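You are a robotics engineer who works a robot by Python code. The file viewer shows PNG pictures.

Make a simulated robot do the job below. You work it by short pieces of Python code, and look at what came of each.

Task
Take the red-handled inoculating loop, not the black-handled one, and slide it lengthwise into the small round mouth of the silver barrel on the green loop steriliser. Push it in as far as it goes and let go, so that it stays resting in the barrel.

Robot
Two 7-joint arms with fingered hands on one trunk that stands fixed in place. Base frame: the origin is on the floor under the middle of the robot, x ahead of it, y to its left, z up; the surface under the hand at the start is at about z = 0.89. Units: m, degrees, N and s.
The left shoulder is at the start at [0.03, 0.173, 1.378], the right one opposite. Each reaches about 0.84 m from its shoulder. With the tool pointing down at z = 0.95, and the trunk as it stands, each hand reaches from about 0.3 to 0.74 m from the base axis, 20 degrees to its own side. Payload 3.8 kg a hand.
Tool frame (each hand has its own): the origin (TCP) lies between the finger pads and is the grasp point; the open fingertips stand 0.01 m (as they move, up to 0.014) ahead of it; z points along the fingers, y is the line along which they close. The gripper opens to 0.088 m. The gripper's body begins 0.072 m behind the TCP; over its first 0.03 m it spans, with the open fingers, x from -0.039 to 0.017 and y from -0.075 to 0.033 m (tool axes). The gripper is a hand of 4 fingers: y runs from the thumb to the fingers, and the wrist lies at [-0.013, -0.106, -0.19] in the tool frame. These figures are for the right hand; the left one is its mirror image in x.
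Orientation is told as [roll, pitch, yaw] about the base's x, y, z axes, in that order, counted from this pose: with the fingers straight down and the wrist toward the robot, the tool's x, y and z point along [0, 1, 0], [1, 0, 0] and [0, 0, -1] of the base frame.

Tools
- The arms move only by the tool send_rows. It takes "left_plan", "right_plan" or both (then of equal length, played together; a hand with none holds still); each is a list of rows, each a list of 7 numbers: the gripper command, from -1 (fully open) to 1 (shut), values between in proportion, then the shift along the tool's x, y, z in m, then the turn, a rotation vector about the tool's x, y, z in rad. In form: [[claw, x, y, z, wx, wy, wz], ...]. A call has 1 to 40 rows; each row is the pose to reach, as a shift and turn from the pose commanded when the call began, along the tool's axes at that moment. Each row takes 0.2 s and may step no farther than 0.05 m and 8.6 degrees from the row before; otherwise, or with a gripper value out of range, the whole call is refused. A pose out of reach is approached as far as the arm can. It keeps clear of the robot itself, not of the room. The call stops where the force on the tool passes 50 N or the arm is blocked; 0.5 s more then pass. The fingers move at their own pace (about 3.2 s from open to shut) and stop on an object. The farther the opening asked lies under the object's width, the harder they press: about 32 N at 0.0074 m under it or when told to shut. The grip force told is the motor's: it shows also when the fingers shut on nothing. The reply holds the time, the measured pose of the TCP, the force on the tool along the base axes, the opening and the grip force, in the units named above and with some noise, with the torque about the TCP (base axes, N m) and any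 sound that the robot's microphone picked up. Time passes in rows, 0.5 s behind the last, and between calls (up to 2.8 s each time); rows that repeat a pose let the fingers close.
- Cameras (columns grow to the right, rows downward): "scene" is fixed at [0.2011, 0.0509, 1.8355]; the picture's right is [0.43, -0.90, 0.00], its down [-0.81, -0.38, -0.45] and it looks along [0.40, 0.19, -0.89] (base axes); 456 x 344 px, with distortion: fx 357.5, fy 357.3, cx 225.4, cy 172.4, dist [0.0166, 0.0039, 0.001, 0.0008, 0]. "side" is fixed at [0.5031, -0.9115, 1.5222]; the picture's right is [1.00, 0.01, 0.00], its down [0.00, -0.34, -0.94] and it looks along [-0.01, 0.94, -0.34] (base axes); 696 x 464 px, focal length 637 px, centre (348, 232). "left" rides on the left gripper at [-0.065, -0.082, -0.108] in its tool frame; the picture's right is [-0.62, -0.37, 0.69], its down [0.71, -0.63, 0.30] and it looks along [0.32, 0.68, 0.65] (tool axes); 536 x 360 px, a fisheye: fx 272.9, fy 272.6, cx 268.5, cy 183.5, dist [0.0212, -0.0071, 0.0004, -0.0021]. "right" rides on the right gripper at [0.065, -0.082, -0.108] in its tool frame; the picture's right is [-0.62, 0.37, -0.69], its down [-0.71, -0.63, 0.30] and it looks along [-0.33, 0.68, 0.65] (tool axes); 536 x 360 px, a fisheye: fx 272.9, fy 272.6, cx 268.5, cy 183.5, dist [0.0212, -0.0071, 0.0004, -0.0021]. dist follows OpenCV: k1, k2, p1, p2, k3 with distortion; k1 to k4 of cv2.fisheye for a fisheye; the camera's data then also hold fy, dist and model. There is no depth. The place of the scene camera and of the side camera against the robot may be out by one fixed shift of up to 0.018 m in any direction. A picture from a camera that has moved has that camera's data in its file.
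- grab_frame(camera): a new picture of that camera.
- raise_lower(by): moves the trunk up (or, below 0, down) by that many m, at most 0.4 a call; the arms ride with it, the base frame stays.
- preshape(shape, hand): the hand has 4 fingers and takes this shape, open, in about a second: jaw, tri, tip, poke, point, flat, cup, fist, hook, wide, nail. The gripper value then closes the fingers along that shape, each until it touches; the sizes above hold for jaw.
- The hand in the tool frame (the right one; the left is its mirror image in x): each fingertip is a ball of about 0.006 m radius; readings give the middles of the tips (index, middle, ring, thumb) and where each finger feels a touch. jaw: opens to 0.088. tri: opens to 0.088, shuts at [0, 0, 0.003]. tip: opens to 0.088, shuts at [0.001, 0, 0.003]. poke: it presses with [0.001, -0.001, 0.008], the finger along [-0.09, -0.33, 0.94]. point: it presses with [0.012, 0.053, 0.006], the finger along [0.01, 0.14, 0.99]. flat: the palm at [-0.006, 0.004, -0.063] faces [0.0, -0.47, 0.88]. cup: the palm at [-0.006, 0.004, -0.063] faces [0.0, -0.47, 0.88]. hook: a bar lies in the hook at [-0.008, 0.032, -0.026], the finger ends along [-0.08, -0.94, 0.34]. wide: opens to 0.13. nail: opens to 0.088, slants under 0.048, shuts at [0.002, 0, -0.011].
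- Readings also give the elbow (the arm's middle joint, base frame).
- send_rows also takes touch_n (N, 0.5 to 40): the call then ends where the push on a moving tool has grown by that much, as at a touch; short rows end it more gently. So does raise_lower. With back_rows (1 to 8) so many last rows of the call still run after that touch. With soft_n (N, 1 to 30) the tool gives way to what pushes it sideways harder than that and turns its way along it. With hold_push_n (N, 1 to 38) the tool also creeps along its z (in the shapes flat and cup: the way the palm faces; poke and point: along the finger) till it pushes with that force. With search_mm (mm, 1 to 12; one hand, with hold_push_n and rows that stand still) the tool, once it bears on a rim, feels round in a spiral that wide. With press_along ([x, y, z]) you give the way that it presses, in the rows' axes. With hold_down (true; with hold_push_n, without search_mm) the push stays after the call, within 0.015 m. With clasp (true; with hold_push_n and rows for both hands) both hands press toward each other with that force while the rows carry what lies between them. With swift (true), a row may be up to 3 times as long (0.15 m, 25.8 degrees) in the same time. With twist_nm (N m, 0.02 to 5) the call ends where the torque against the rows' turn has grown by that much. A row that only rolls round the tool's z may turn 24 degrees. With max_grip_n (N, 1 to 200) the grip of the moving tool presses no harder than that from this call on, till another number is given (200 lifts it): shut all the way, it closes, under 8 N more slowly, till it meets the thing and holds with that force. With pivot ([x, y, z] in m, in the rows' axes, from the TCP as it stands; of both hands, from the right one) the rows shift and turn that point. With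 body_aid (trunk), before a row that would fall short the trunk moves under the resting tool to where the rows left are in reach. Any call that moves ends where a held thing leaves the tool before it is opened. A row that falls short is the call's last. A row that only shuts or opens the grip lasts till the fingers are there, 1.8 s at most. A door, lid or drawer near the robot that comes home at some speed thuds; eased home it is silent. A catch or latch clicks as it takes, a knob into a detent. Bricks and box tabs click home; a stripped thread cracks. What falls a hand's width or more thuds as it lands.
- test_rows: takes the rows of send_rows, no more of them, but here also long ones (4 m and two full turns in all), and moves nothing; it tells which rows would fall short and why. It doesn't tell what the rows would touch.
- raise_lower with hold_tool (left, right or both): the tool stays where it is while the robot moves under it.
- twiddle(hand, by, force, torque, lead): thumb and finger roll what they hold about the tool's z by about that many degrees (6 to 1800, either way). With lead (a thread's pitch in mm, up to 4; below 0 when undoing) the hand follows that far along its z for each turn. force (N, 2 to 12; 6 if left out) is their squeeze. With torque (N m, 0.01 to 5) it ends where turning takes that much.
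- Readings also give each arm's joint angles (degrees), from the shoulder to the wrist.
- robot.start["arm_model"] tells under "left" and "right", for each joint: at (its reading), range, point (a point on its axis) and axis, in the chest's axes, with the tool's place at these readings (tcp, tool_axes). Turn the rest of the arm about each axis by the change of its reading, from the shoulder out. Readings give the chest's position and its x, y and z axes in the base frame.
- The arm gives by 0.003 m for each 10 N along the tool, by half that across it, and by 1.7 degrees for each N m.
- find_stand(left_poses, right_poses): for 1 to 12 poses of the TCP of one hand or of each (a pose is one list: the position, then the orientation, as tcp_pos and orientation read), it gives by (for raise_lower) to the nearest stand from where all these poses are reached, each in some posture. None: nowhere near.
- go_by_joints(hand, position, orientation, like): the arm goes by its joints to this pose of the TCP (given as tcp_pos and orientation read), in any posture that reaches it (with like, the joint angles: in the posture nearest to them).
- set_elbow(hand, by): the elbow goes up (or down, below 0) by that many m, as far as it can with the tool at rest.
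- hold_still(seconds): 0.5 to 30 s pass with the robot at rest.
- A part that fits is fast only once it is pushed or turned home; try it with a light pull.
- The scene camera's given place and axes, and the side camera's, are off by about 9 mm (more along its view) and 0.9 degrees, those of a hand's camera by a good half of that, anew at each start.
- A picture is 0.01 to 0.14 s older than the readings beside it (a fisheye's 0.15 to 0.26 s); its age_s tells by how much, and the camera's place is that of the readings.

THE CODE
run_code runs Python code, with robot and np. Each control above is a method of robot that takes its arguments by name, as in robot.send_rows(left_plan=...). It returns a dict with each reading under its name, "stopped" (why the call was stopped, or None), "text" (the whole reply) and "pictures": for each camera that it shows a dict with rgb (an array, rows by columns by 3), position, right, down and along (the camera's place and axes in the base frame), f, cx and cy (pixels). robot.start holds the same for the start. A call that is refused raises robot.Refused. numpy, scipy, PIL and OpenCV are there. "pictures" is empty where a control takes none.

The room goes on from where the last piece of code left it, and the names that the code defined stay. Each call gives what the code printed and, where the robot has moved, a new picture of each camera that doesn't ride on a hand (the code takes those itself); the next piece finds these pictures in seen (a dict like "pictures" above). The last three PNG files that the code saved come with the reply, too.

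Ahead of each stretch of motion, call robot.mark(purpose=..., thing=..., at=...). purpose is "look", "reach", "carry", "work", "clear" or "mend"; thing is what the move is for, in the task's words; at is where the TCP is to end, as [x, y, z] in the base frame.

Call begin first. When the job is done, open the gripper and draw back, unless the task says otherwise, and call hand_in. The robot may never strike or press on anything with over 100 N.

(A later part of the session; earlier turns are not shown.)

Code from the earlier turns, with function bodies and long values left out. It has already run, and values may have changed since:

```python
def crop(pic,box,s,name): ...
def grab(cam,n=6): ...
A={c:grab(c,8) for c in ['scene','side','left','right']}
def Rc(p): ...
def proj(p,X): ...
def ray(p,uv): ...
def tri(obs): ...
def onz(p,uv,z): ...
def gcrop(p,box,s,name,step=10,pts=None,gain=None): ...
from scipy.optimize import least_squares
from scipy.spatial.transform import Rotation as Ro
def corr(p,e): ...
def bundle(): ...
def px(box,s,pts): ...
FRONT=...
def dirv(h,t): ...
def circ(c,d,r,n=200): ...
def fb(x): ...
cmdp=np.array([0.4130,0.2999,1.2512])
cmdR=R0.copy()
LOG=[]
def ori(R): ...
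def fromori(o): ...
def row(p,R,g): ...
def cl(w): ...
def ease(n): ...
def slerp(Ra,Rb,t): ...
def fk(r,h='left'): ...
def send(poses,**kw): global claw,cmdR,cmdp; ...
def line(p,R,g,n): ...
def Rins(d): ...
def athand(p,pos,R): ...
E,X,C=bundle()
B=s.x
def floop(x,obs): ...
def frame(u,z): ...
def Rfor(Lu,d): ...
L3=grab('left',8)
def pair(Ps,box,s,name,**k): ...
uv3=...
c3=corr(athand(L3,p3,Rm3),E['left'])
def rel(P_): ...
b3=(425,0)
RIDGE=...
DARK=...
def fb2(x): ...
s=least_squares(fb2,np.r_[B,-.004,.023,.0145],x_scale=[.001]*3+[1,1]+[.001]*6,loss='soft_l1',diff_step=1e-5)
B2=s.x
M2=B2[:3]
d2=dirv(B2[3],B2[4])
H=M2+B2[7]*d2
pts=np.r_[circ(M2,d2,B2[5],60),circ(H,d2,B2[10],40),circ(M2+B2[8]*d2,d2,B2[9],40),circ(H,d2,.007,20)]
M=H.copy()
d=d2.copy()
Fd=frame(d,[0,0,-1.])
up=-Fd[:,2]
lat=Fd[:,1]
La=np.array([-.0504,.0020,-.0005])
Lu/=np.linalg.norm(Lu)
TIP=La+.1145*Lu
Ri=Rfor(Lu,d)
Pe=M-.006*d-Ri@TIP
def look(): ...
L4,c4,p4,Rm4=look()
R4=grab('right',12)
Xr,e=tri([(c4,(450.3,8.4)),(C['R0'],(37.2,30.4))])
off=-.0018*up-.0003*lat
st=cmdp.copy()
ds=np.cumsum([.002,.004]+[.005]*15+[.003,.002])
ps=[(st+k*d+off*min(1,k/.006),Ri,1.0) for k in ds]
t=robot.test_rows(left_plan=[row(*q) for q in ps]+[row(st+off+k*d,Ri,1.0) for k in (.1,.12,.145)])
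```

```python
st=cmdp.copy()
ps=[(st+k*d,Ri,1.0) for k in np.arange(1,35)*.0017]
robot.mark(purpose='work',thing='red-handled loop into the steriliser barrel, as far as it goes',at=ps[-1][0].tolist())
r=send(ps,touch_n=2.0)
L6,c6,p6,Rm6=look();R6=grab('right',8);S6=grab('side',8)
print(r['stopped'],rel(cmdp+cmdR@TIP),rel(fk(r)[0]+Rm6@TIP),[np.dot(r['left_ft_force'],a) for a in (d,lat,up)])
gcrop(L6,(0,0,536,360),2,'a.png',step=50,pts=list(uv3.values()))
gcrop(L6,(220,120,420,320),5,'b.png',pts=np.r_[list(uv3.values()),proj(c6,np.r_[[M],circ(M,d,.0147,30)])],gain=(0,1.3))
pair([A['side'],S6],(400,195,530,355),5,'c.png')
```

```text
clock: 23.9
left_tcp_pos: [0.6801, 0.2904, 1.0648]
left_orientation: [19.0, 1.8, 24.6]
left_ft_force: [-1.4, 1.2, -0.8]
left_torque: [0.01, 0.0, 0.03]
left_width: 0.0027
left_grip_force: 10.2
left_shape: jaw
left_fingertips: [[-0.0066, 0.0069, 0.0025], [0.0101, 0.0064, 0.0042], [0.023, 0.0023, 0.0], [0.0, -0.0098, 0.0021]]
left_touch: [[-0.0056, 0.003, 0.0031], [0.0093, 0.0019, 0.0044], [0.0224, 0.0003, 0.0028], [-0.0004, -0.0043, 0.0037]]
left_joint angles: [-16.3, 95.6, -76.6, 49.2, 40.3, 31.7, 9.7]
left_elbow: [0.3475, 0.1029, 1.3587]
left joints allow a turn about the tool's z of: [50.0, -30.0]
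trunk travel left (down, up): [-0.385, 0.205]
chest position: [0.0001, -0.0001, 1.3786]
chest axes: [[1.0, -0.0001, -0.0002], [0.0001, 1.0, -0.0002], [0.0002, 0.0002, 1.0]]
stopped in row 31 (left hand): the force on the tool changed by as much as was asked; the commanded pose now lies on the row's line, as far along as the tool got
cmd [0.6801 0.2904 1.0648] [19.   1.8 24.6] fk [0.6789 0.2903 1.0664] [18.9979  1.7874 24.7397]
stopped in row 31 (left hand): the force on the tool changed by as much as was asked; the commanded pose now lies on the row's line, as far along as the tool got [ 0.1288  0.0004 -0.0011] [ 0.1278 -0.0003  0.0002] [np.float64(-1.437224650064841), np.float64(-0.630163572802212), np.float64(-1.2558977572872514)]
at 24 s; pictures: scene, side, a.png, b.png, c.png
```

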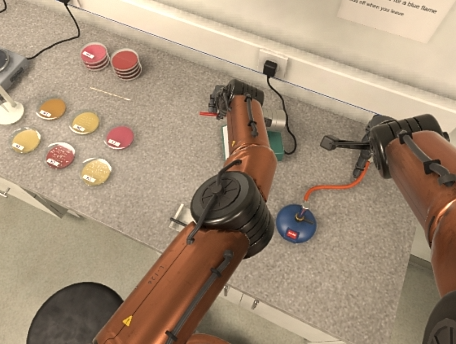

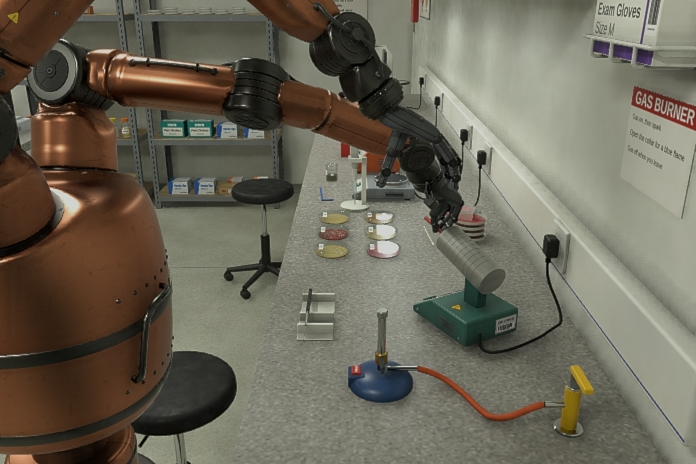

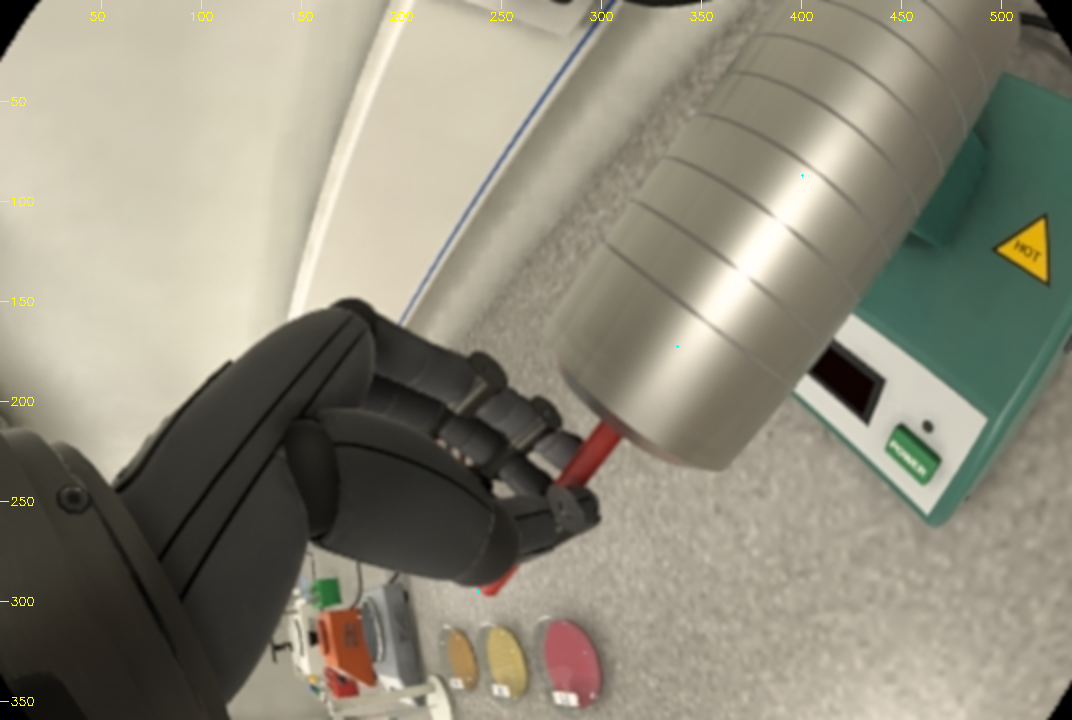

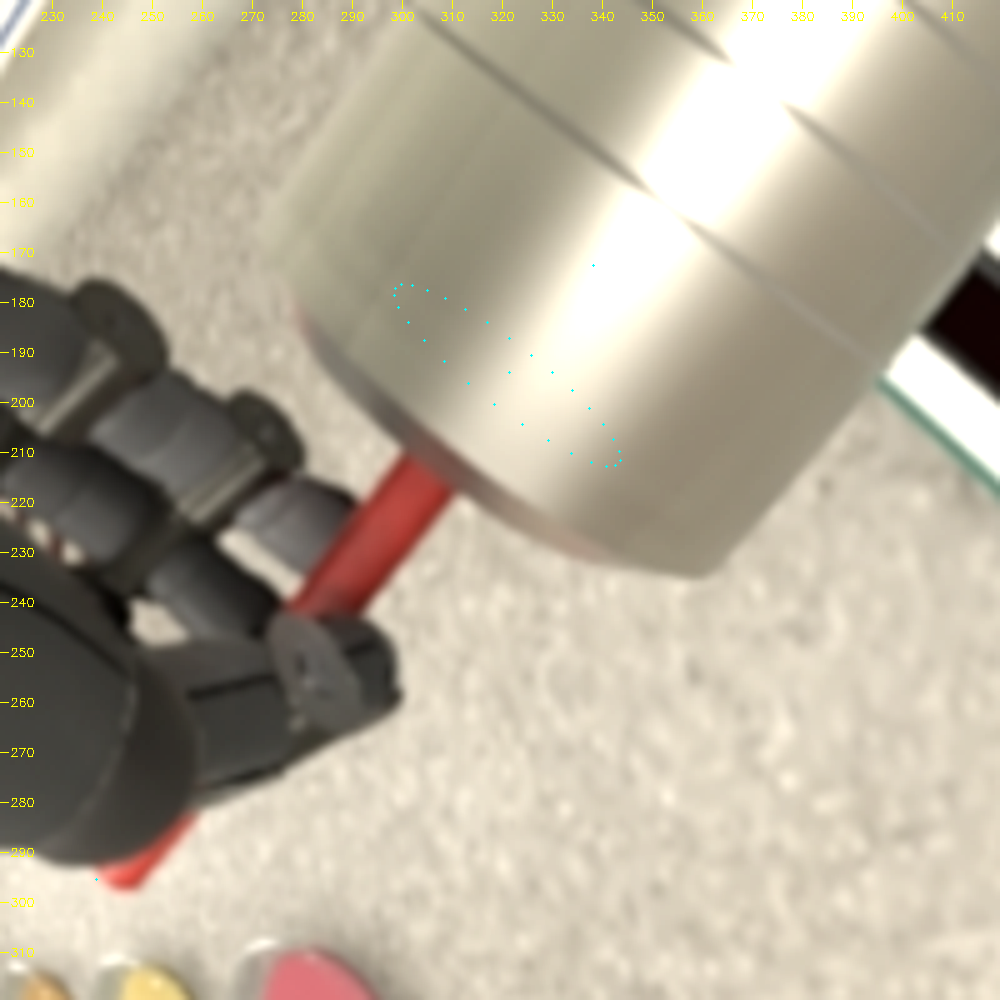

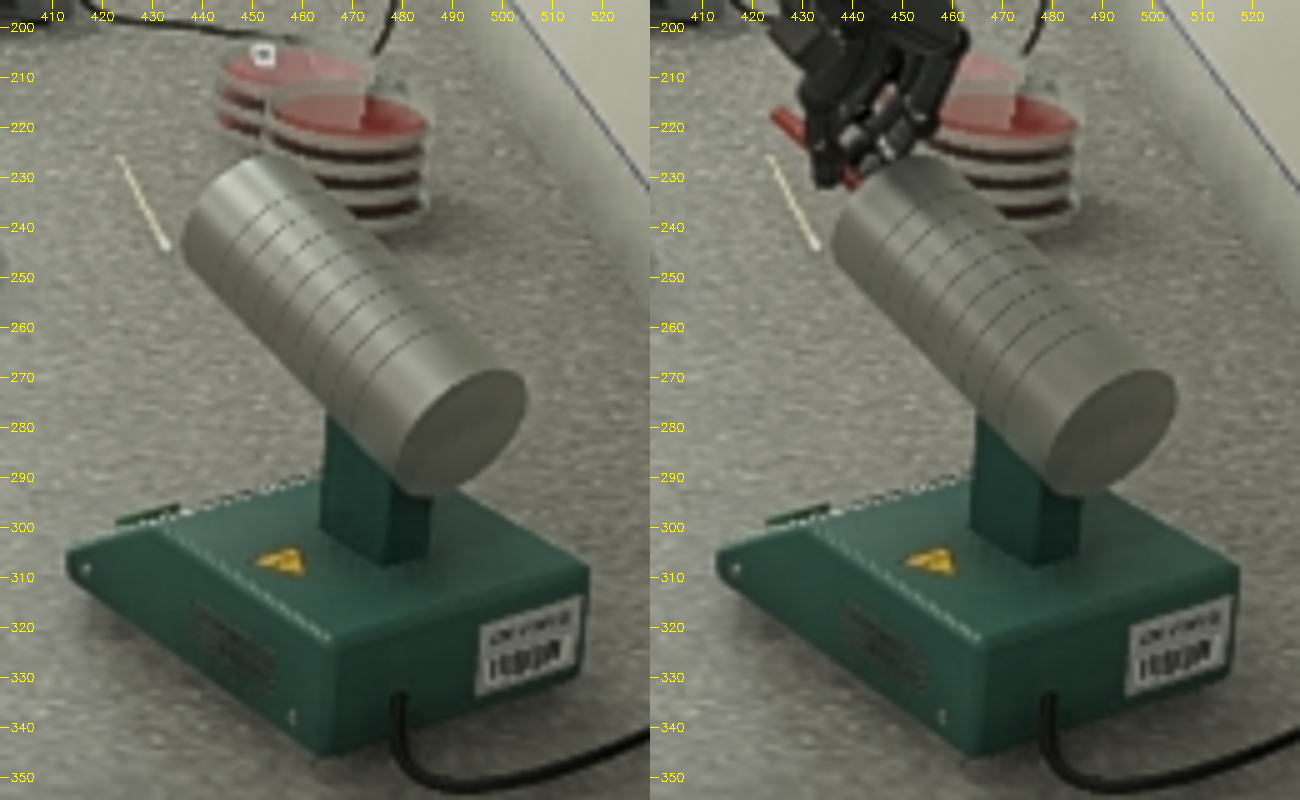

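```python
cmdp=st+d*((np.array(r['left_tcp_pos'])+fk(r)[0]+[.0014,0,-.001])/2-st).dot(d);cmdR=Ri.copy()
tipw=cmdp+cmdR@TIP;print(rel(tipw))
ax=np.cross(d,up)
ps=[]
for a in np.linspace(0,np.radians(4.7),11)[1:]:
    Rn=Ro.from_rotvec(ax*a).as_matrix()@Ri;ps.append((tipw-Rn@TIP,Rn,1.0))
print(rel(cmdp),rel(ps[-1][0]),ori(ps[-1][1]))
robot.mark(purpose='carry',thing='red-handled loop, to rest in the barrel',at=ps[-1][0].tolist())
r=send(ps,touch_n=1.5)
L7,c7,p7,Rm7=look();S7=grab('side',8)
print(r['stopped'],rel(cmdp),rel(fk(r)[0]+Rm7@TIP),[np.dot(r['left_ft_force'],a) for a in (d,lat,up)])
gcrop(L7,(220,120,420,320),5,'b.png',pts=np.r_[list(uv3.values()),proj(c7,np.r_[[M],circ(M,d,.0147,30)])],gain=(0,1.3))
pair([S6,S7],(400,195,480,275),8,'c.png')
```

```text
[ 0.1288 -0.0003 -0.0018]
[-0.0361  0.0021  0.0003] [-0.0357  0.0021 -0.0133] [14.5234  1.2499 24.602 ]
clock: 26.4
left_tcp_pos: [0.6788, 0.2934, 1.0547]
left_orientation: [15.2, 1.6, 24.7]
left_ft_force: [-0.7, 0.5, 0.4]
left_torque: [-0.05, -0.02, 0.06]
left_width: 0.003
left_grip_force: 10.0
left_shape: jaw
left_fingertips: [[-0.0061, 0.0056, 0.0029], [0.0098, 0.0061, 0.0038], [0.0239, 0.0031, 0.0], [-0.0003, -0.0098, 0.0022]]
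left_touch: [[-0.0061, 0.0028, 0.0034], [0.0082, 0.0015, 0.0045], [0.0228, -0.0004, 0.0041], [-0.0001, -0.0045, 0.0029]]
left_joint angles: [-15.5, 93.9, -72.3, 51.6, 42.3, 27.5, 6.5]
left_elbow: [0.3498, 0.1114, 1.3654]
left joints allow a turn about the tool's z of: [60.0, -30.0]
trunk travel left (down, up): [-0.385, 0.205]
chest position: [0.0002, -0.0001, 1.3786]
chest axes: [[1.0, -0.0001, -0.0003], [0.0001, 1.0, -0.0001], [0.0003, 0.0001, 1.0]]
stopped in row 10 (left hand): the force on the tool changed by as much as was asked; the commanded pose now lies on the row's line, as far along as the tool got
cmd [0.6788 0.2934 1.0547] [15.2  1.6 24.7] fk [0.6781 0.2913 1.0561] [15.2332  1.5052 24.6581]
stopped in row 10 (left hand): the force on the tool changed by as much as was asked; the commanded pose now lies on the row's line, as far along as the tool got [-0.0363  0.0036 -0.0103] [ 0.1293 -0.0004  0.0009] [np.float64(-0.8604695293838986), np.float64(-0.36419484832978666), np.float64(0.16417765210861004)]
at 26 s; pictures: scene, side, b.png, c.png
```

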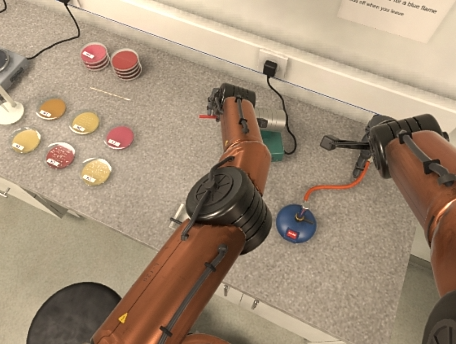

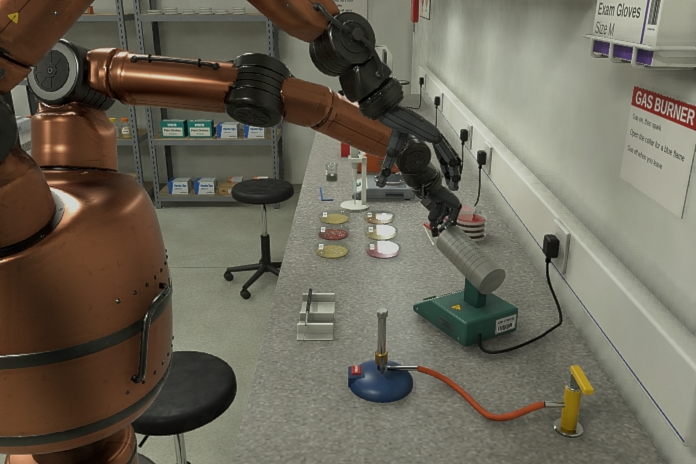

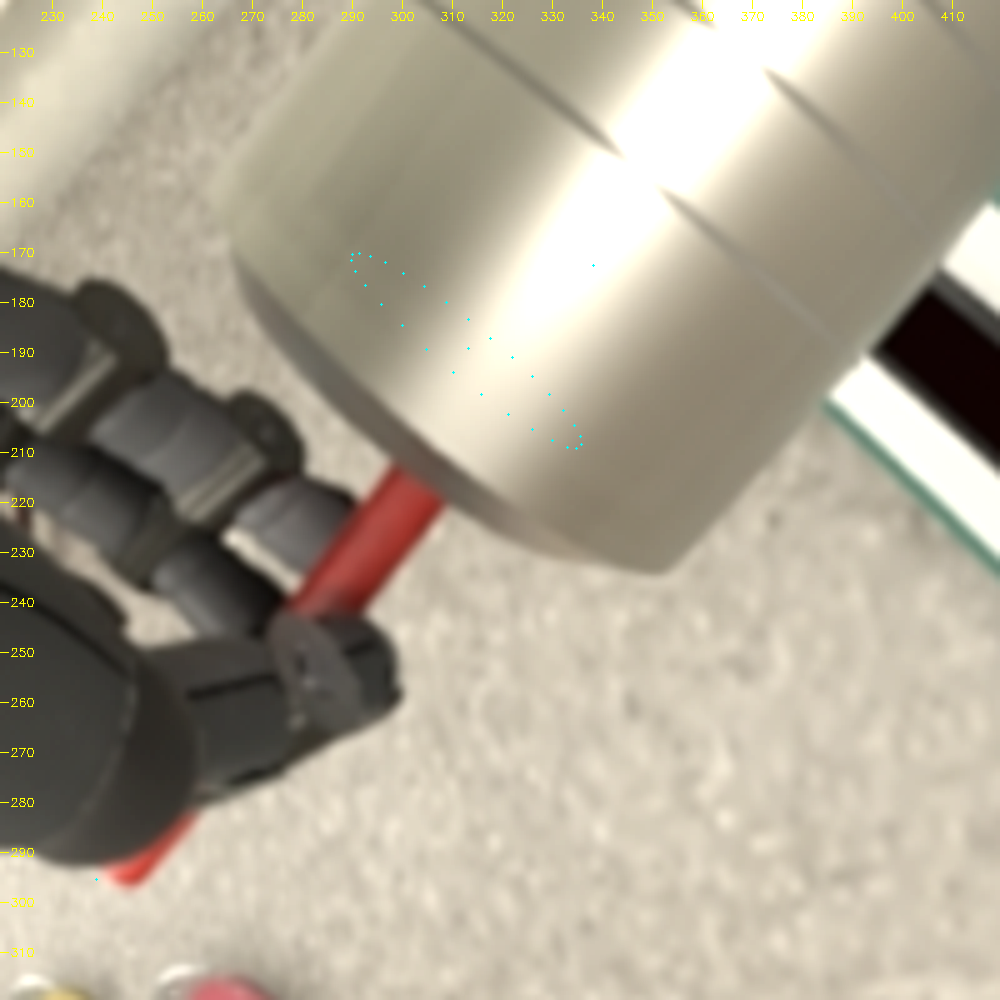

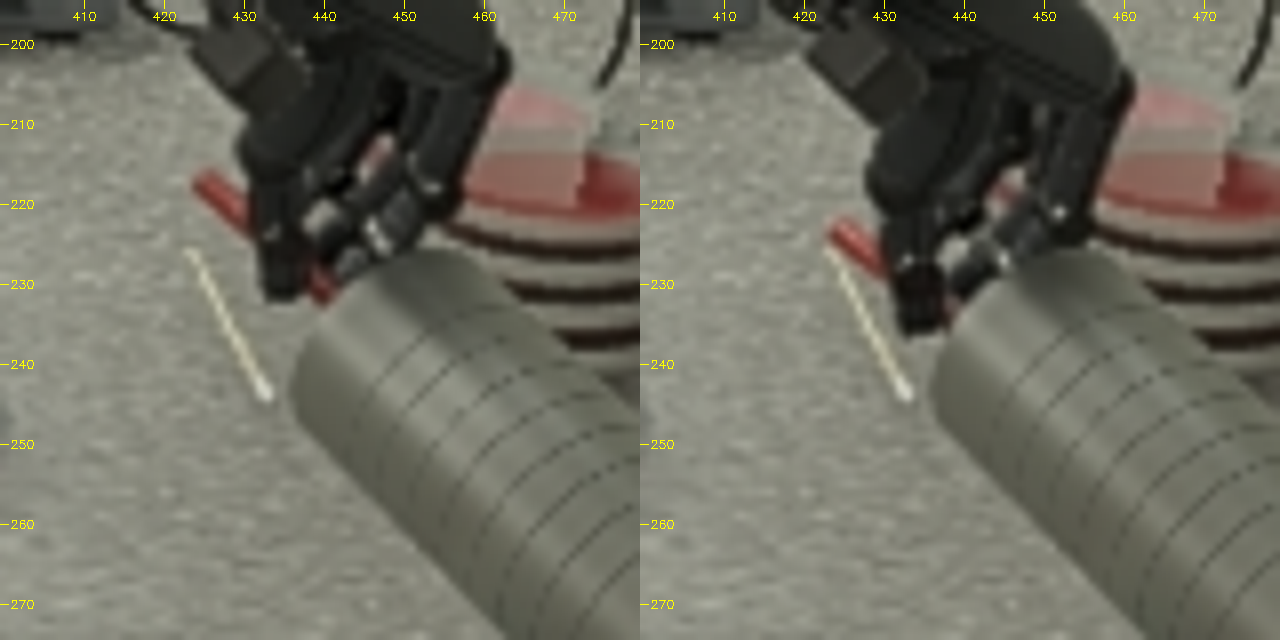

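```python
Pout=cmdp-.05*d+.11*up-.02*lat
robot.mark(purpose='clear',thing='red-handled inoculating loop',at=Pout.tolist())
r=send([(cmdp,cmdR,cl(.04))]*2)
L8,c8,p8,Rm8=look();S8=grab('side',8)
gcrop(L8,(220,120,420,320),5,'b.png',pts=proj(c8,np.r_[[M],circ(M,d,.0147,30)]),gain=(0,1.3))
pair([S7,S8],(400,195,480,275),8,'c.png')
```

```text
clock: 27.9
left_tcp_pos: [0.6789, 0.2934, 1.0548]
left_orientation: [15.2, 1.6, 24.7]
left_ft_force: [-0.4, 0.1, 0.2]
left_mean force: [-0.08, 0.07, -0.23]
left_torque: [-0.02, 0.0, -0.03]
left_width: 0.0387
left_grip_force: 0.1
left_shape: jaw
left_fingertips: [[-0.0051, 0.0265, 0.0036], [0.0087, 0.0267, 0.0032], [0.0223, 0.0256, -0.0006], [0.0002, -0.0269, 0.0019]]
left_joint angles: [-15.5, 93.9, -72.3, 51.6, 42.3, 27.5, 6.5]
left_elbow: [0.35, 0.1115, 1.3636]
left joints allow a turn about the tool's z of: [60.0, -30.0]
trunk travel left (down, up): [-0.385, 0.205]
chest position: [0.0003, -0.0002, 1.3786]
chest axes: [[1.0, 0.0, -0.0004], [0.0, 1.0, 0.0], [0.0004, 0.0, 1.0]]
cmd [0.6788 0.2934 1.0547] [15.2  1.6 24.7] fk [0.6782 0.2913 1.0561] [15.2408  1.508  24.664 ]
at 28 s; pictures: scene, side, b.png, c.png
```

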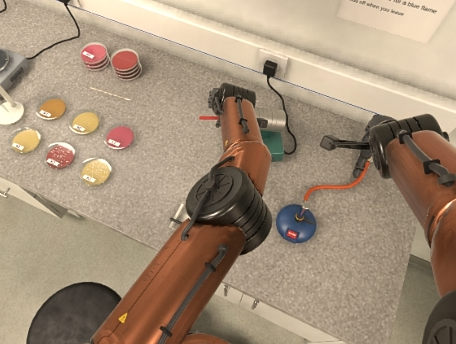

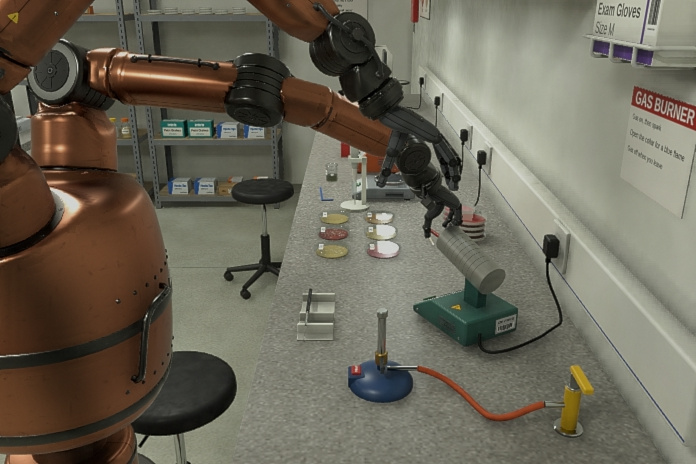

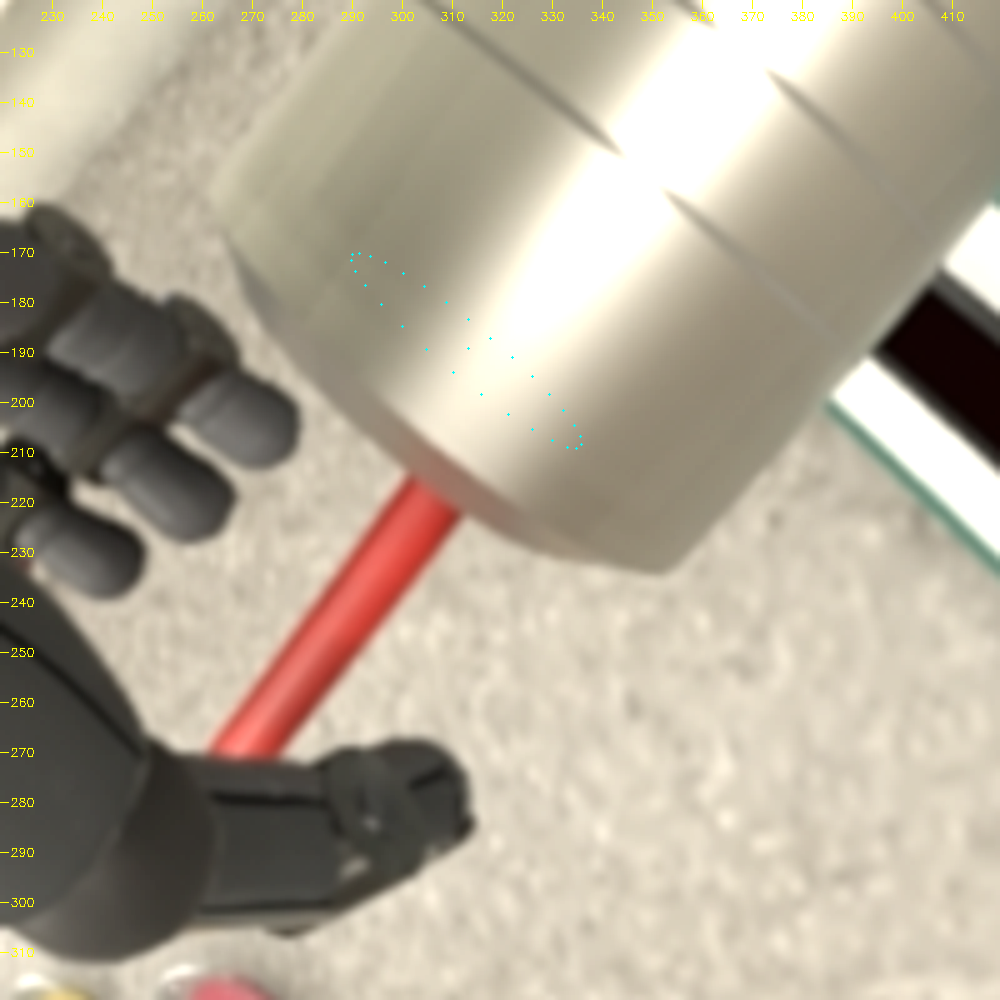

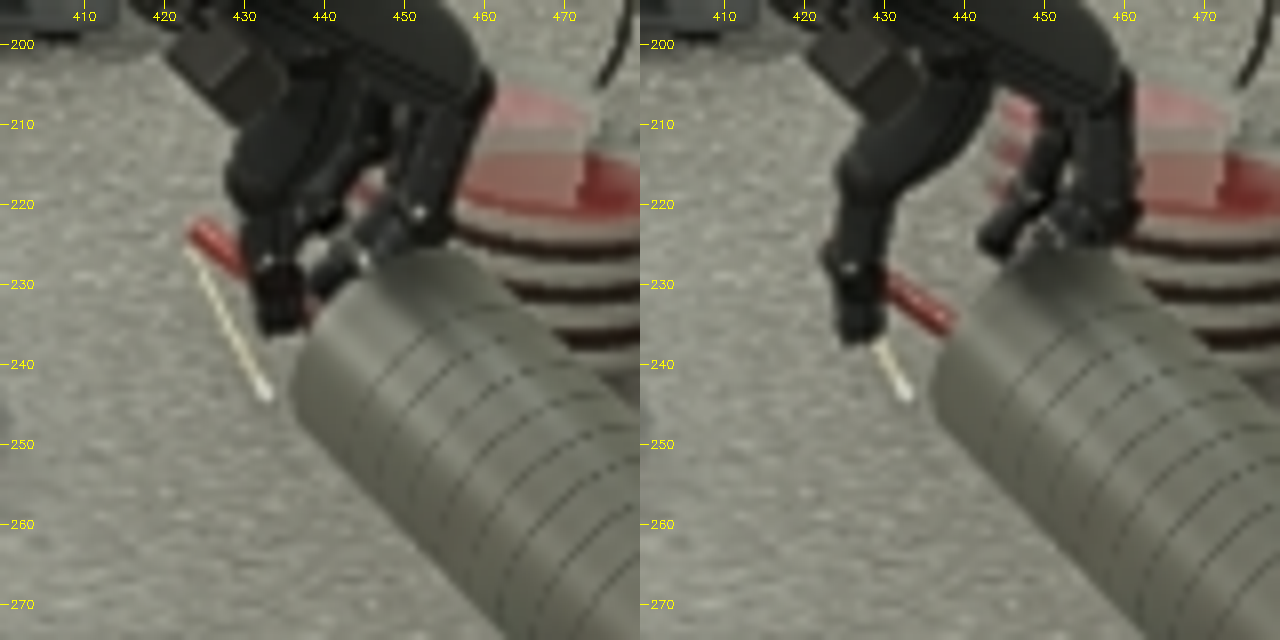

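```python
Pout=cmdp-.09*d+.11*up-.04*lat
robot.mark(purpose='clear',thing='red-handled inoculating loop',at=Pout.tolist())
Q=[cmdp.copy(),cmdp+.07*up-.02*d,Pout]
ps=[((1-t)**2*Q[0]+2*t*(1-t)*Q[1]+t*t*Q[2],cmdR.copy(),-1.0) for t in ease(11)]
r=send(ps)
L9,c9,p9,Rm9=look();S9=grab('side',8);T9=grab('scene',8)
gcrop(L9,(0,0,536,360),2,'a.png',step=50)
gcrop(S9,(400,195,480,275),10,'b.png')
gcrop(T9,(180,85,300,175),8,'c.png')
```

```text
clock: 30.5
left_tcp_pos: [0.6137, 0.3211, 1.1835]
left_orientation: [15.2, 1.4, 24.7]
left_ft_force: [-0.9, 1.2, 0.0]
left_torque: [-0.02, -0.02, -0.02]
left_width: 0.087
left_grip_force: 0.1
left_shape: jaw
left_fingertips: [[-0.0059, 0.0472, 0.0041], [0.0089, 0.0482, 0.0024], [0.023, 0.0506, -0.0002], [0.0002, -0.0499, 0.0015]]
left_joint angles: [-28.1, 69.0, -66.6, 82.8, 38.5, 19.7, -11.3]
left_elbow: [0.3163, 0.1011, 1.5097]
left joints allow a turn about the tool's z of: [90.0, -80.0]
trunk travel left (down, up): [-0.385, 0.205]
chest position: [0.0003, -0.0002, 1.3786]
chest axes: [[1.0, 0.0, -0.0003], [0.0, 1.0, 0.0], [0.0003, 0.0, 1.0]]
cmd [0.6168 0.322  1.1856] [15.2  1.6 24.7] fk [0.6136 0.3207 1.1856] [15.1431  1.4225 24.5878]
at 30 s; pictures: scene, side, a.png, b.png, c.png
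```

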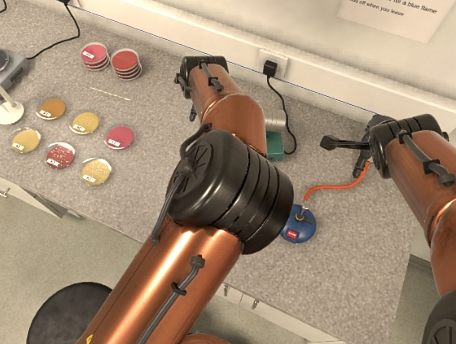

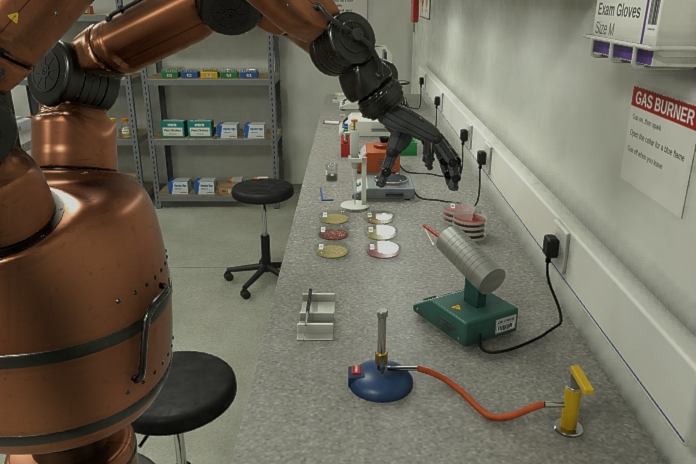

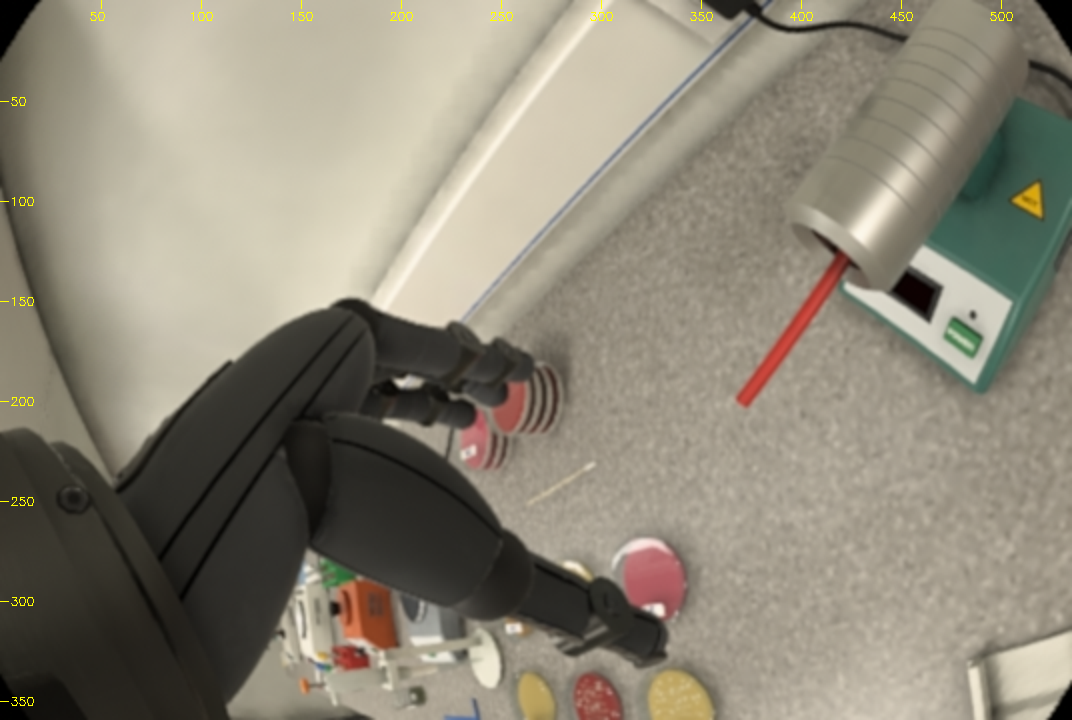

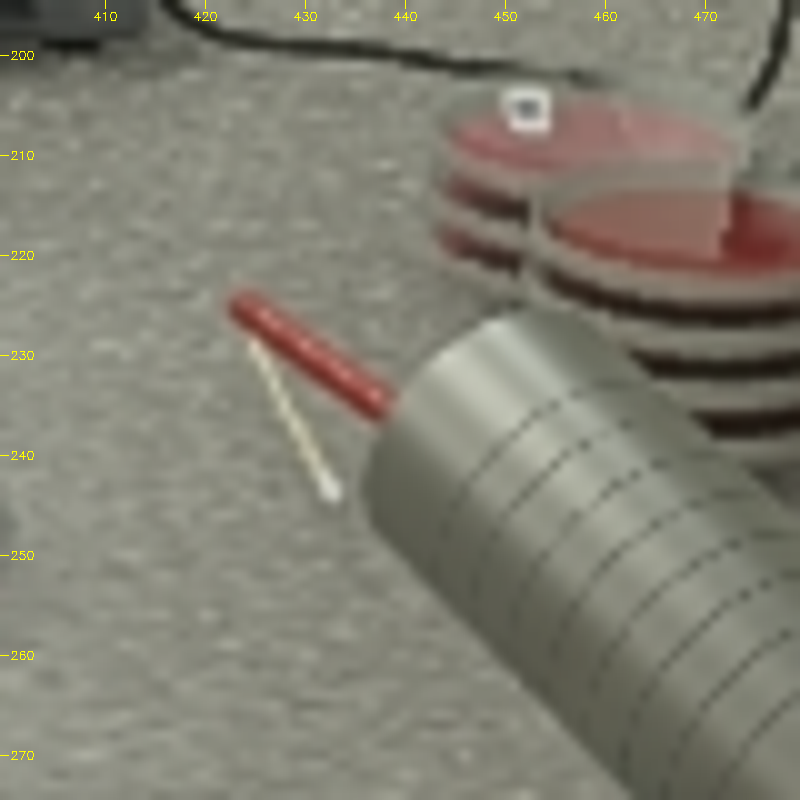

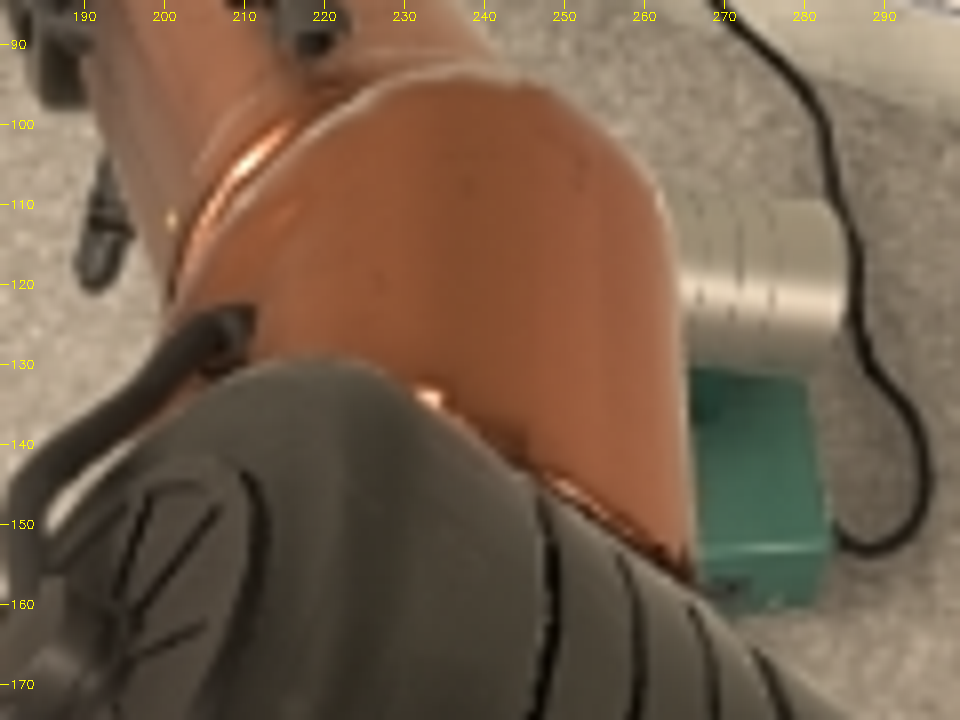

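```python
c9=corr(athand(L9,fk(r)[0]+[.0012,0,-.001],Rm9),E['left'])
Xb,e=tri([(c9,(370,201.5)),(C['side'],px((400,195),10,[(238,302)])[0])]);print(rel(Xb),e)
lip=M-.0105*up;u=(lip-Xb)/np.linalg.norm(lip-Xb);print('tip',rel(Xb+.2145*u))
print(proj(c9,[X['tri'],X['led']]))
pair([A['side'],S9],(280,190,610,445),2.2,'a.png',step=50)
```

```text
[-0.0847  0.0017 -0.0252] [array([-0.2, -0.4]), array([-0.2,  0.1])]
tip [ 0.1266 -0.0025  0.0115]
[[513.9686  98.3187]
 [485.7923 155.5262]]
at 30 s; pictures: a.png
```

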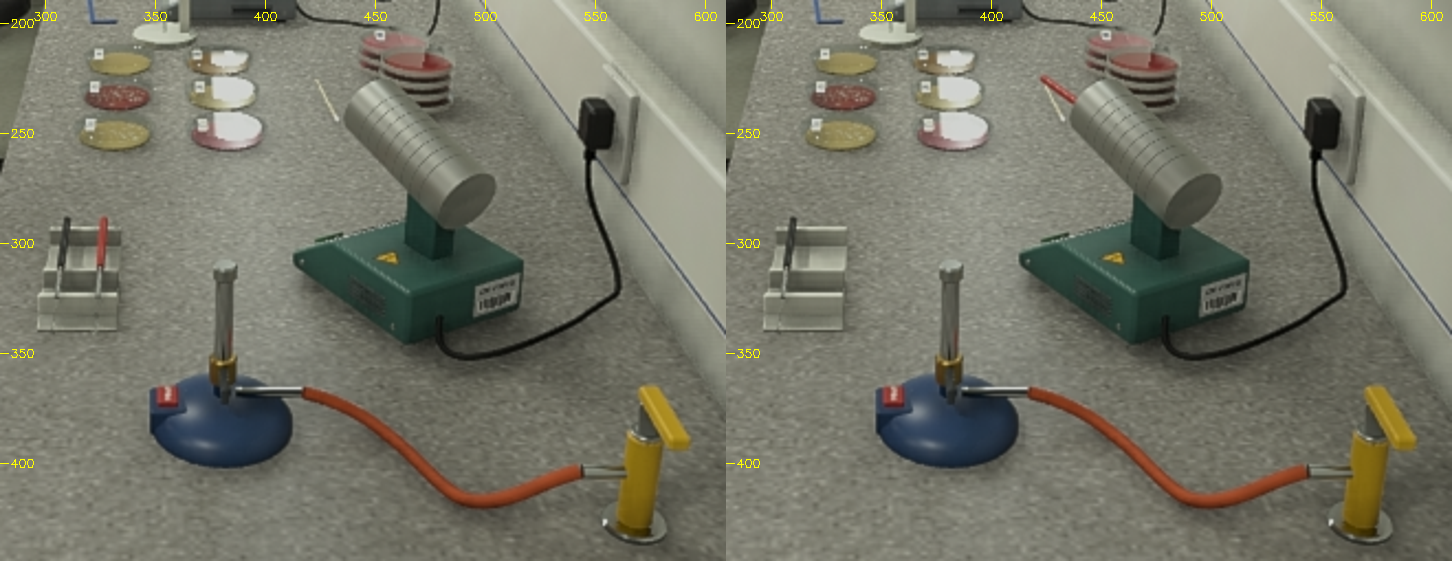

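Request:
hand_in()

```text
Handed in.
```

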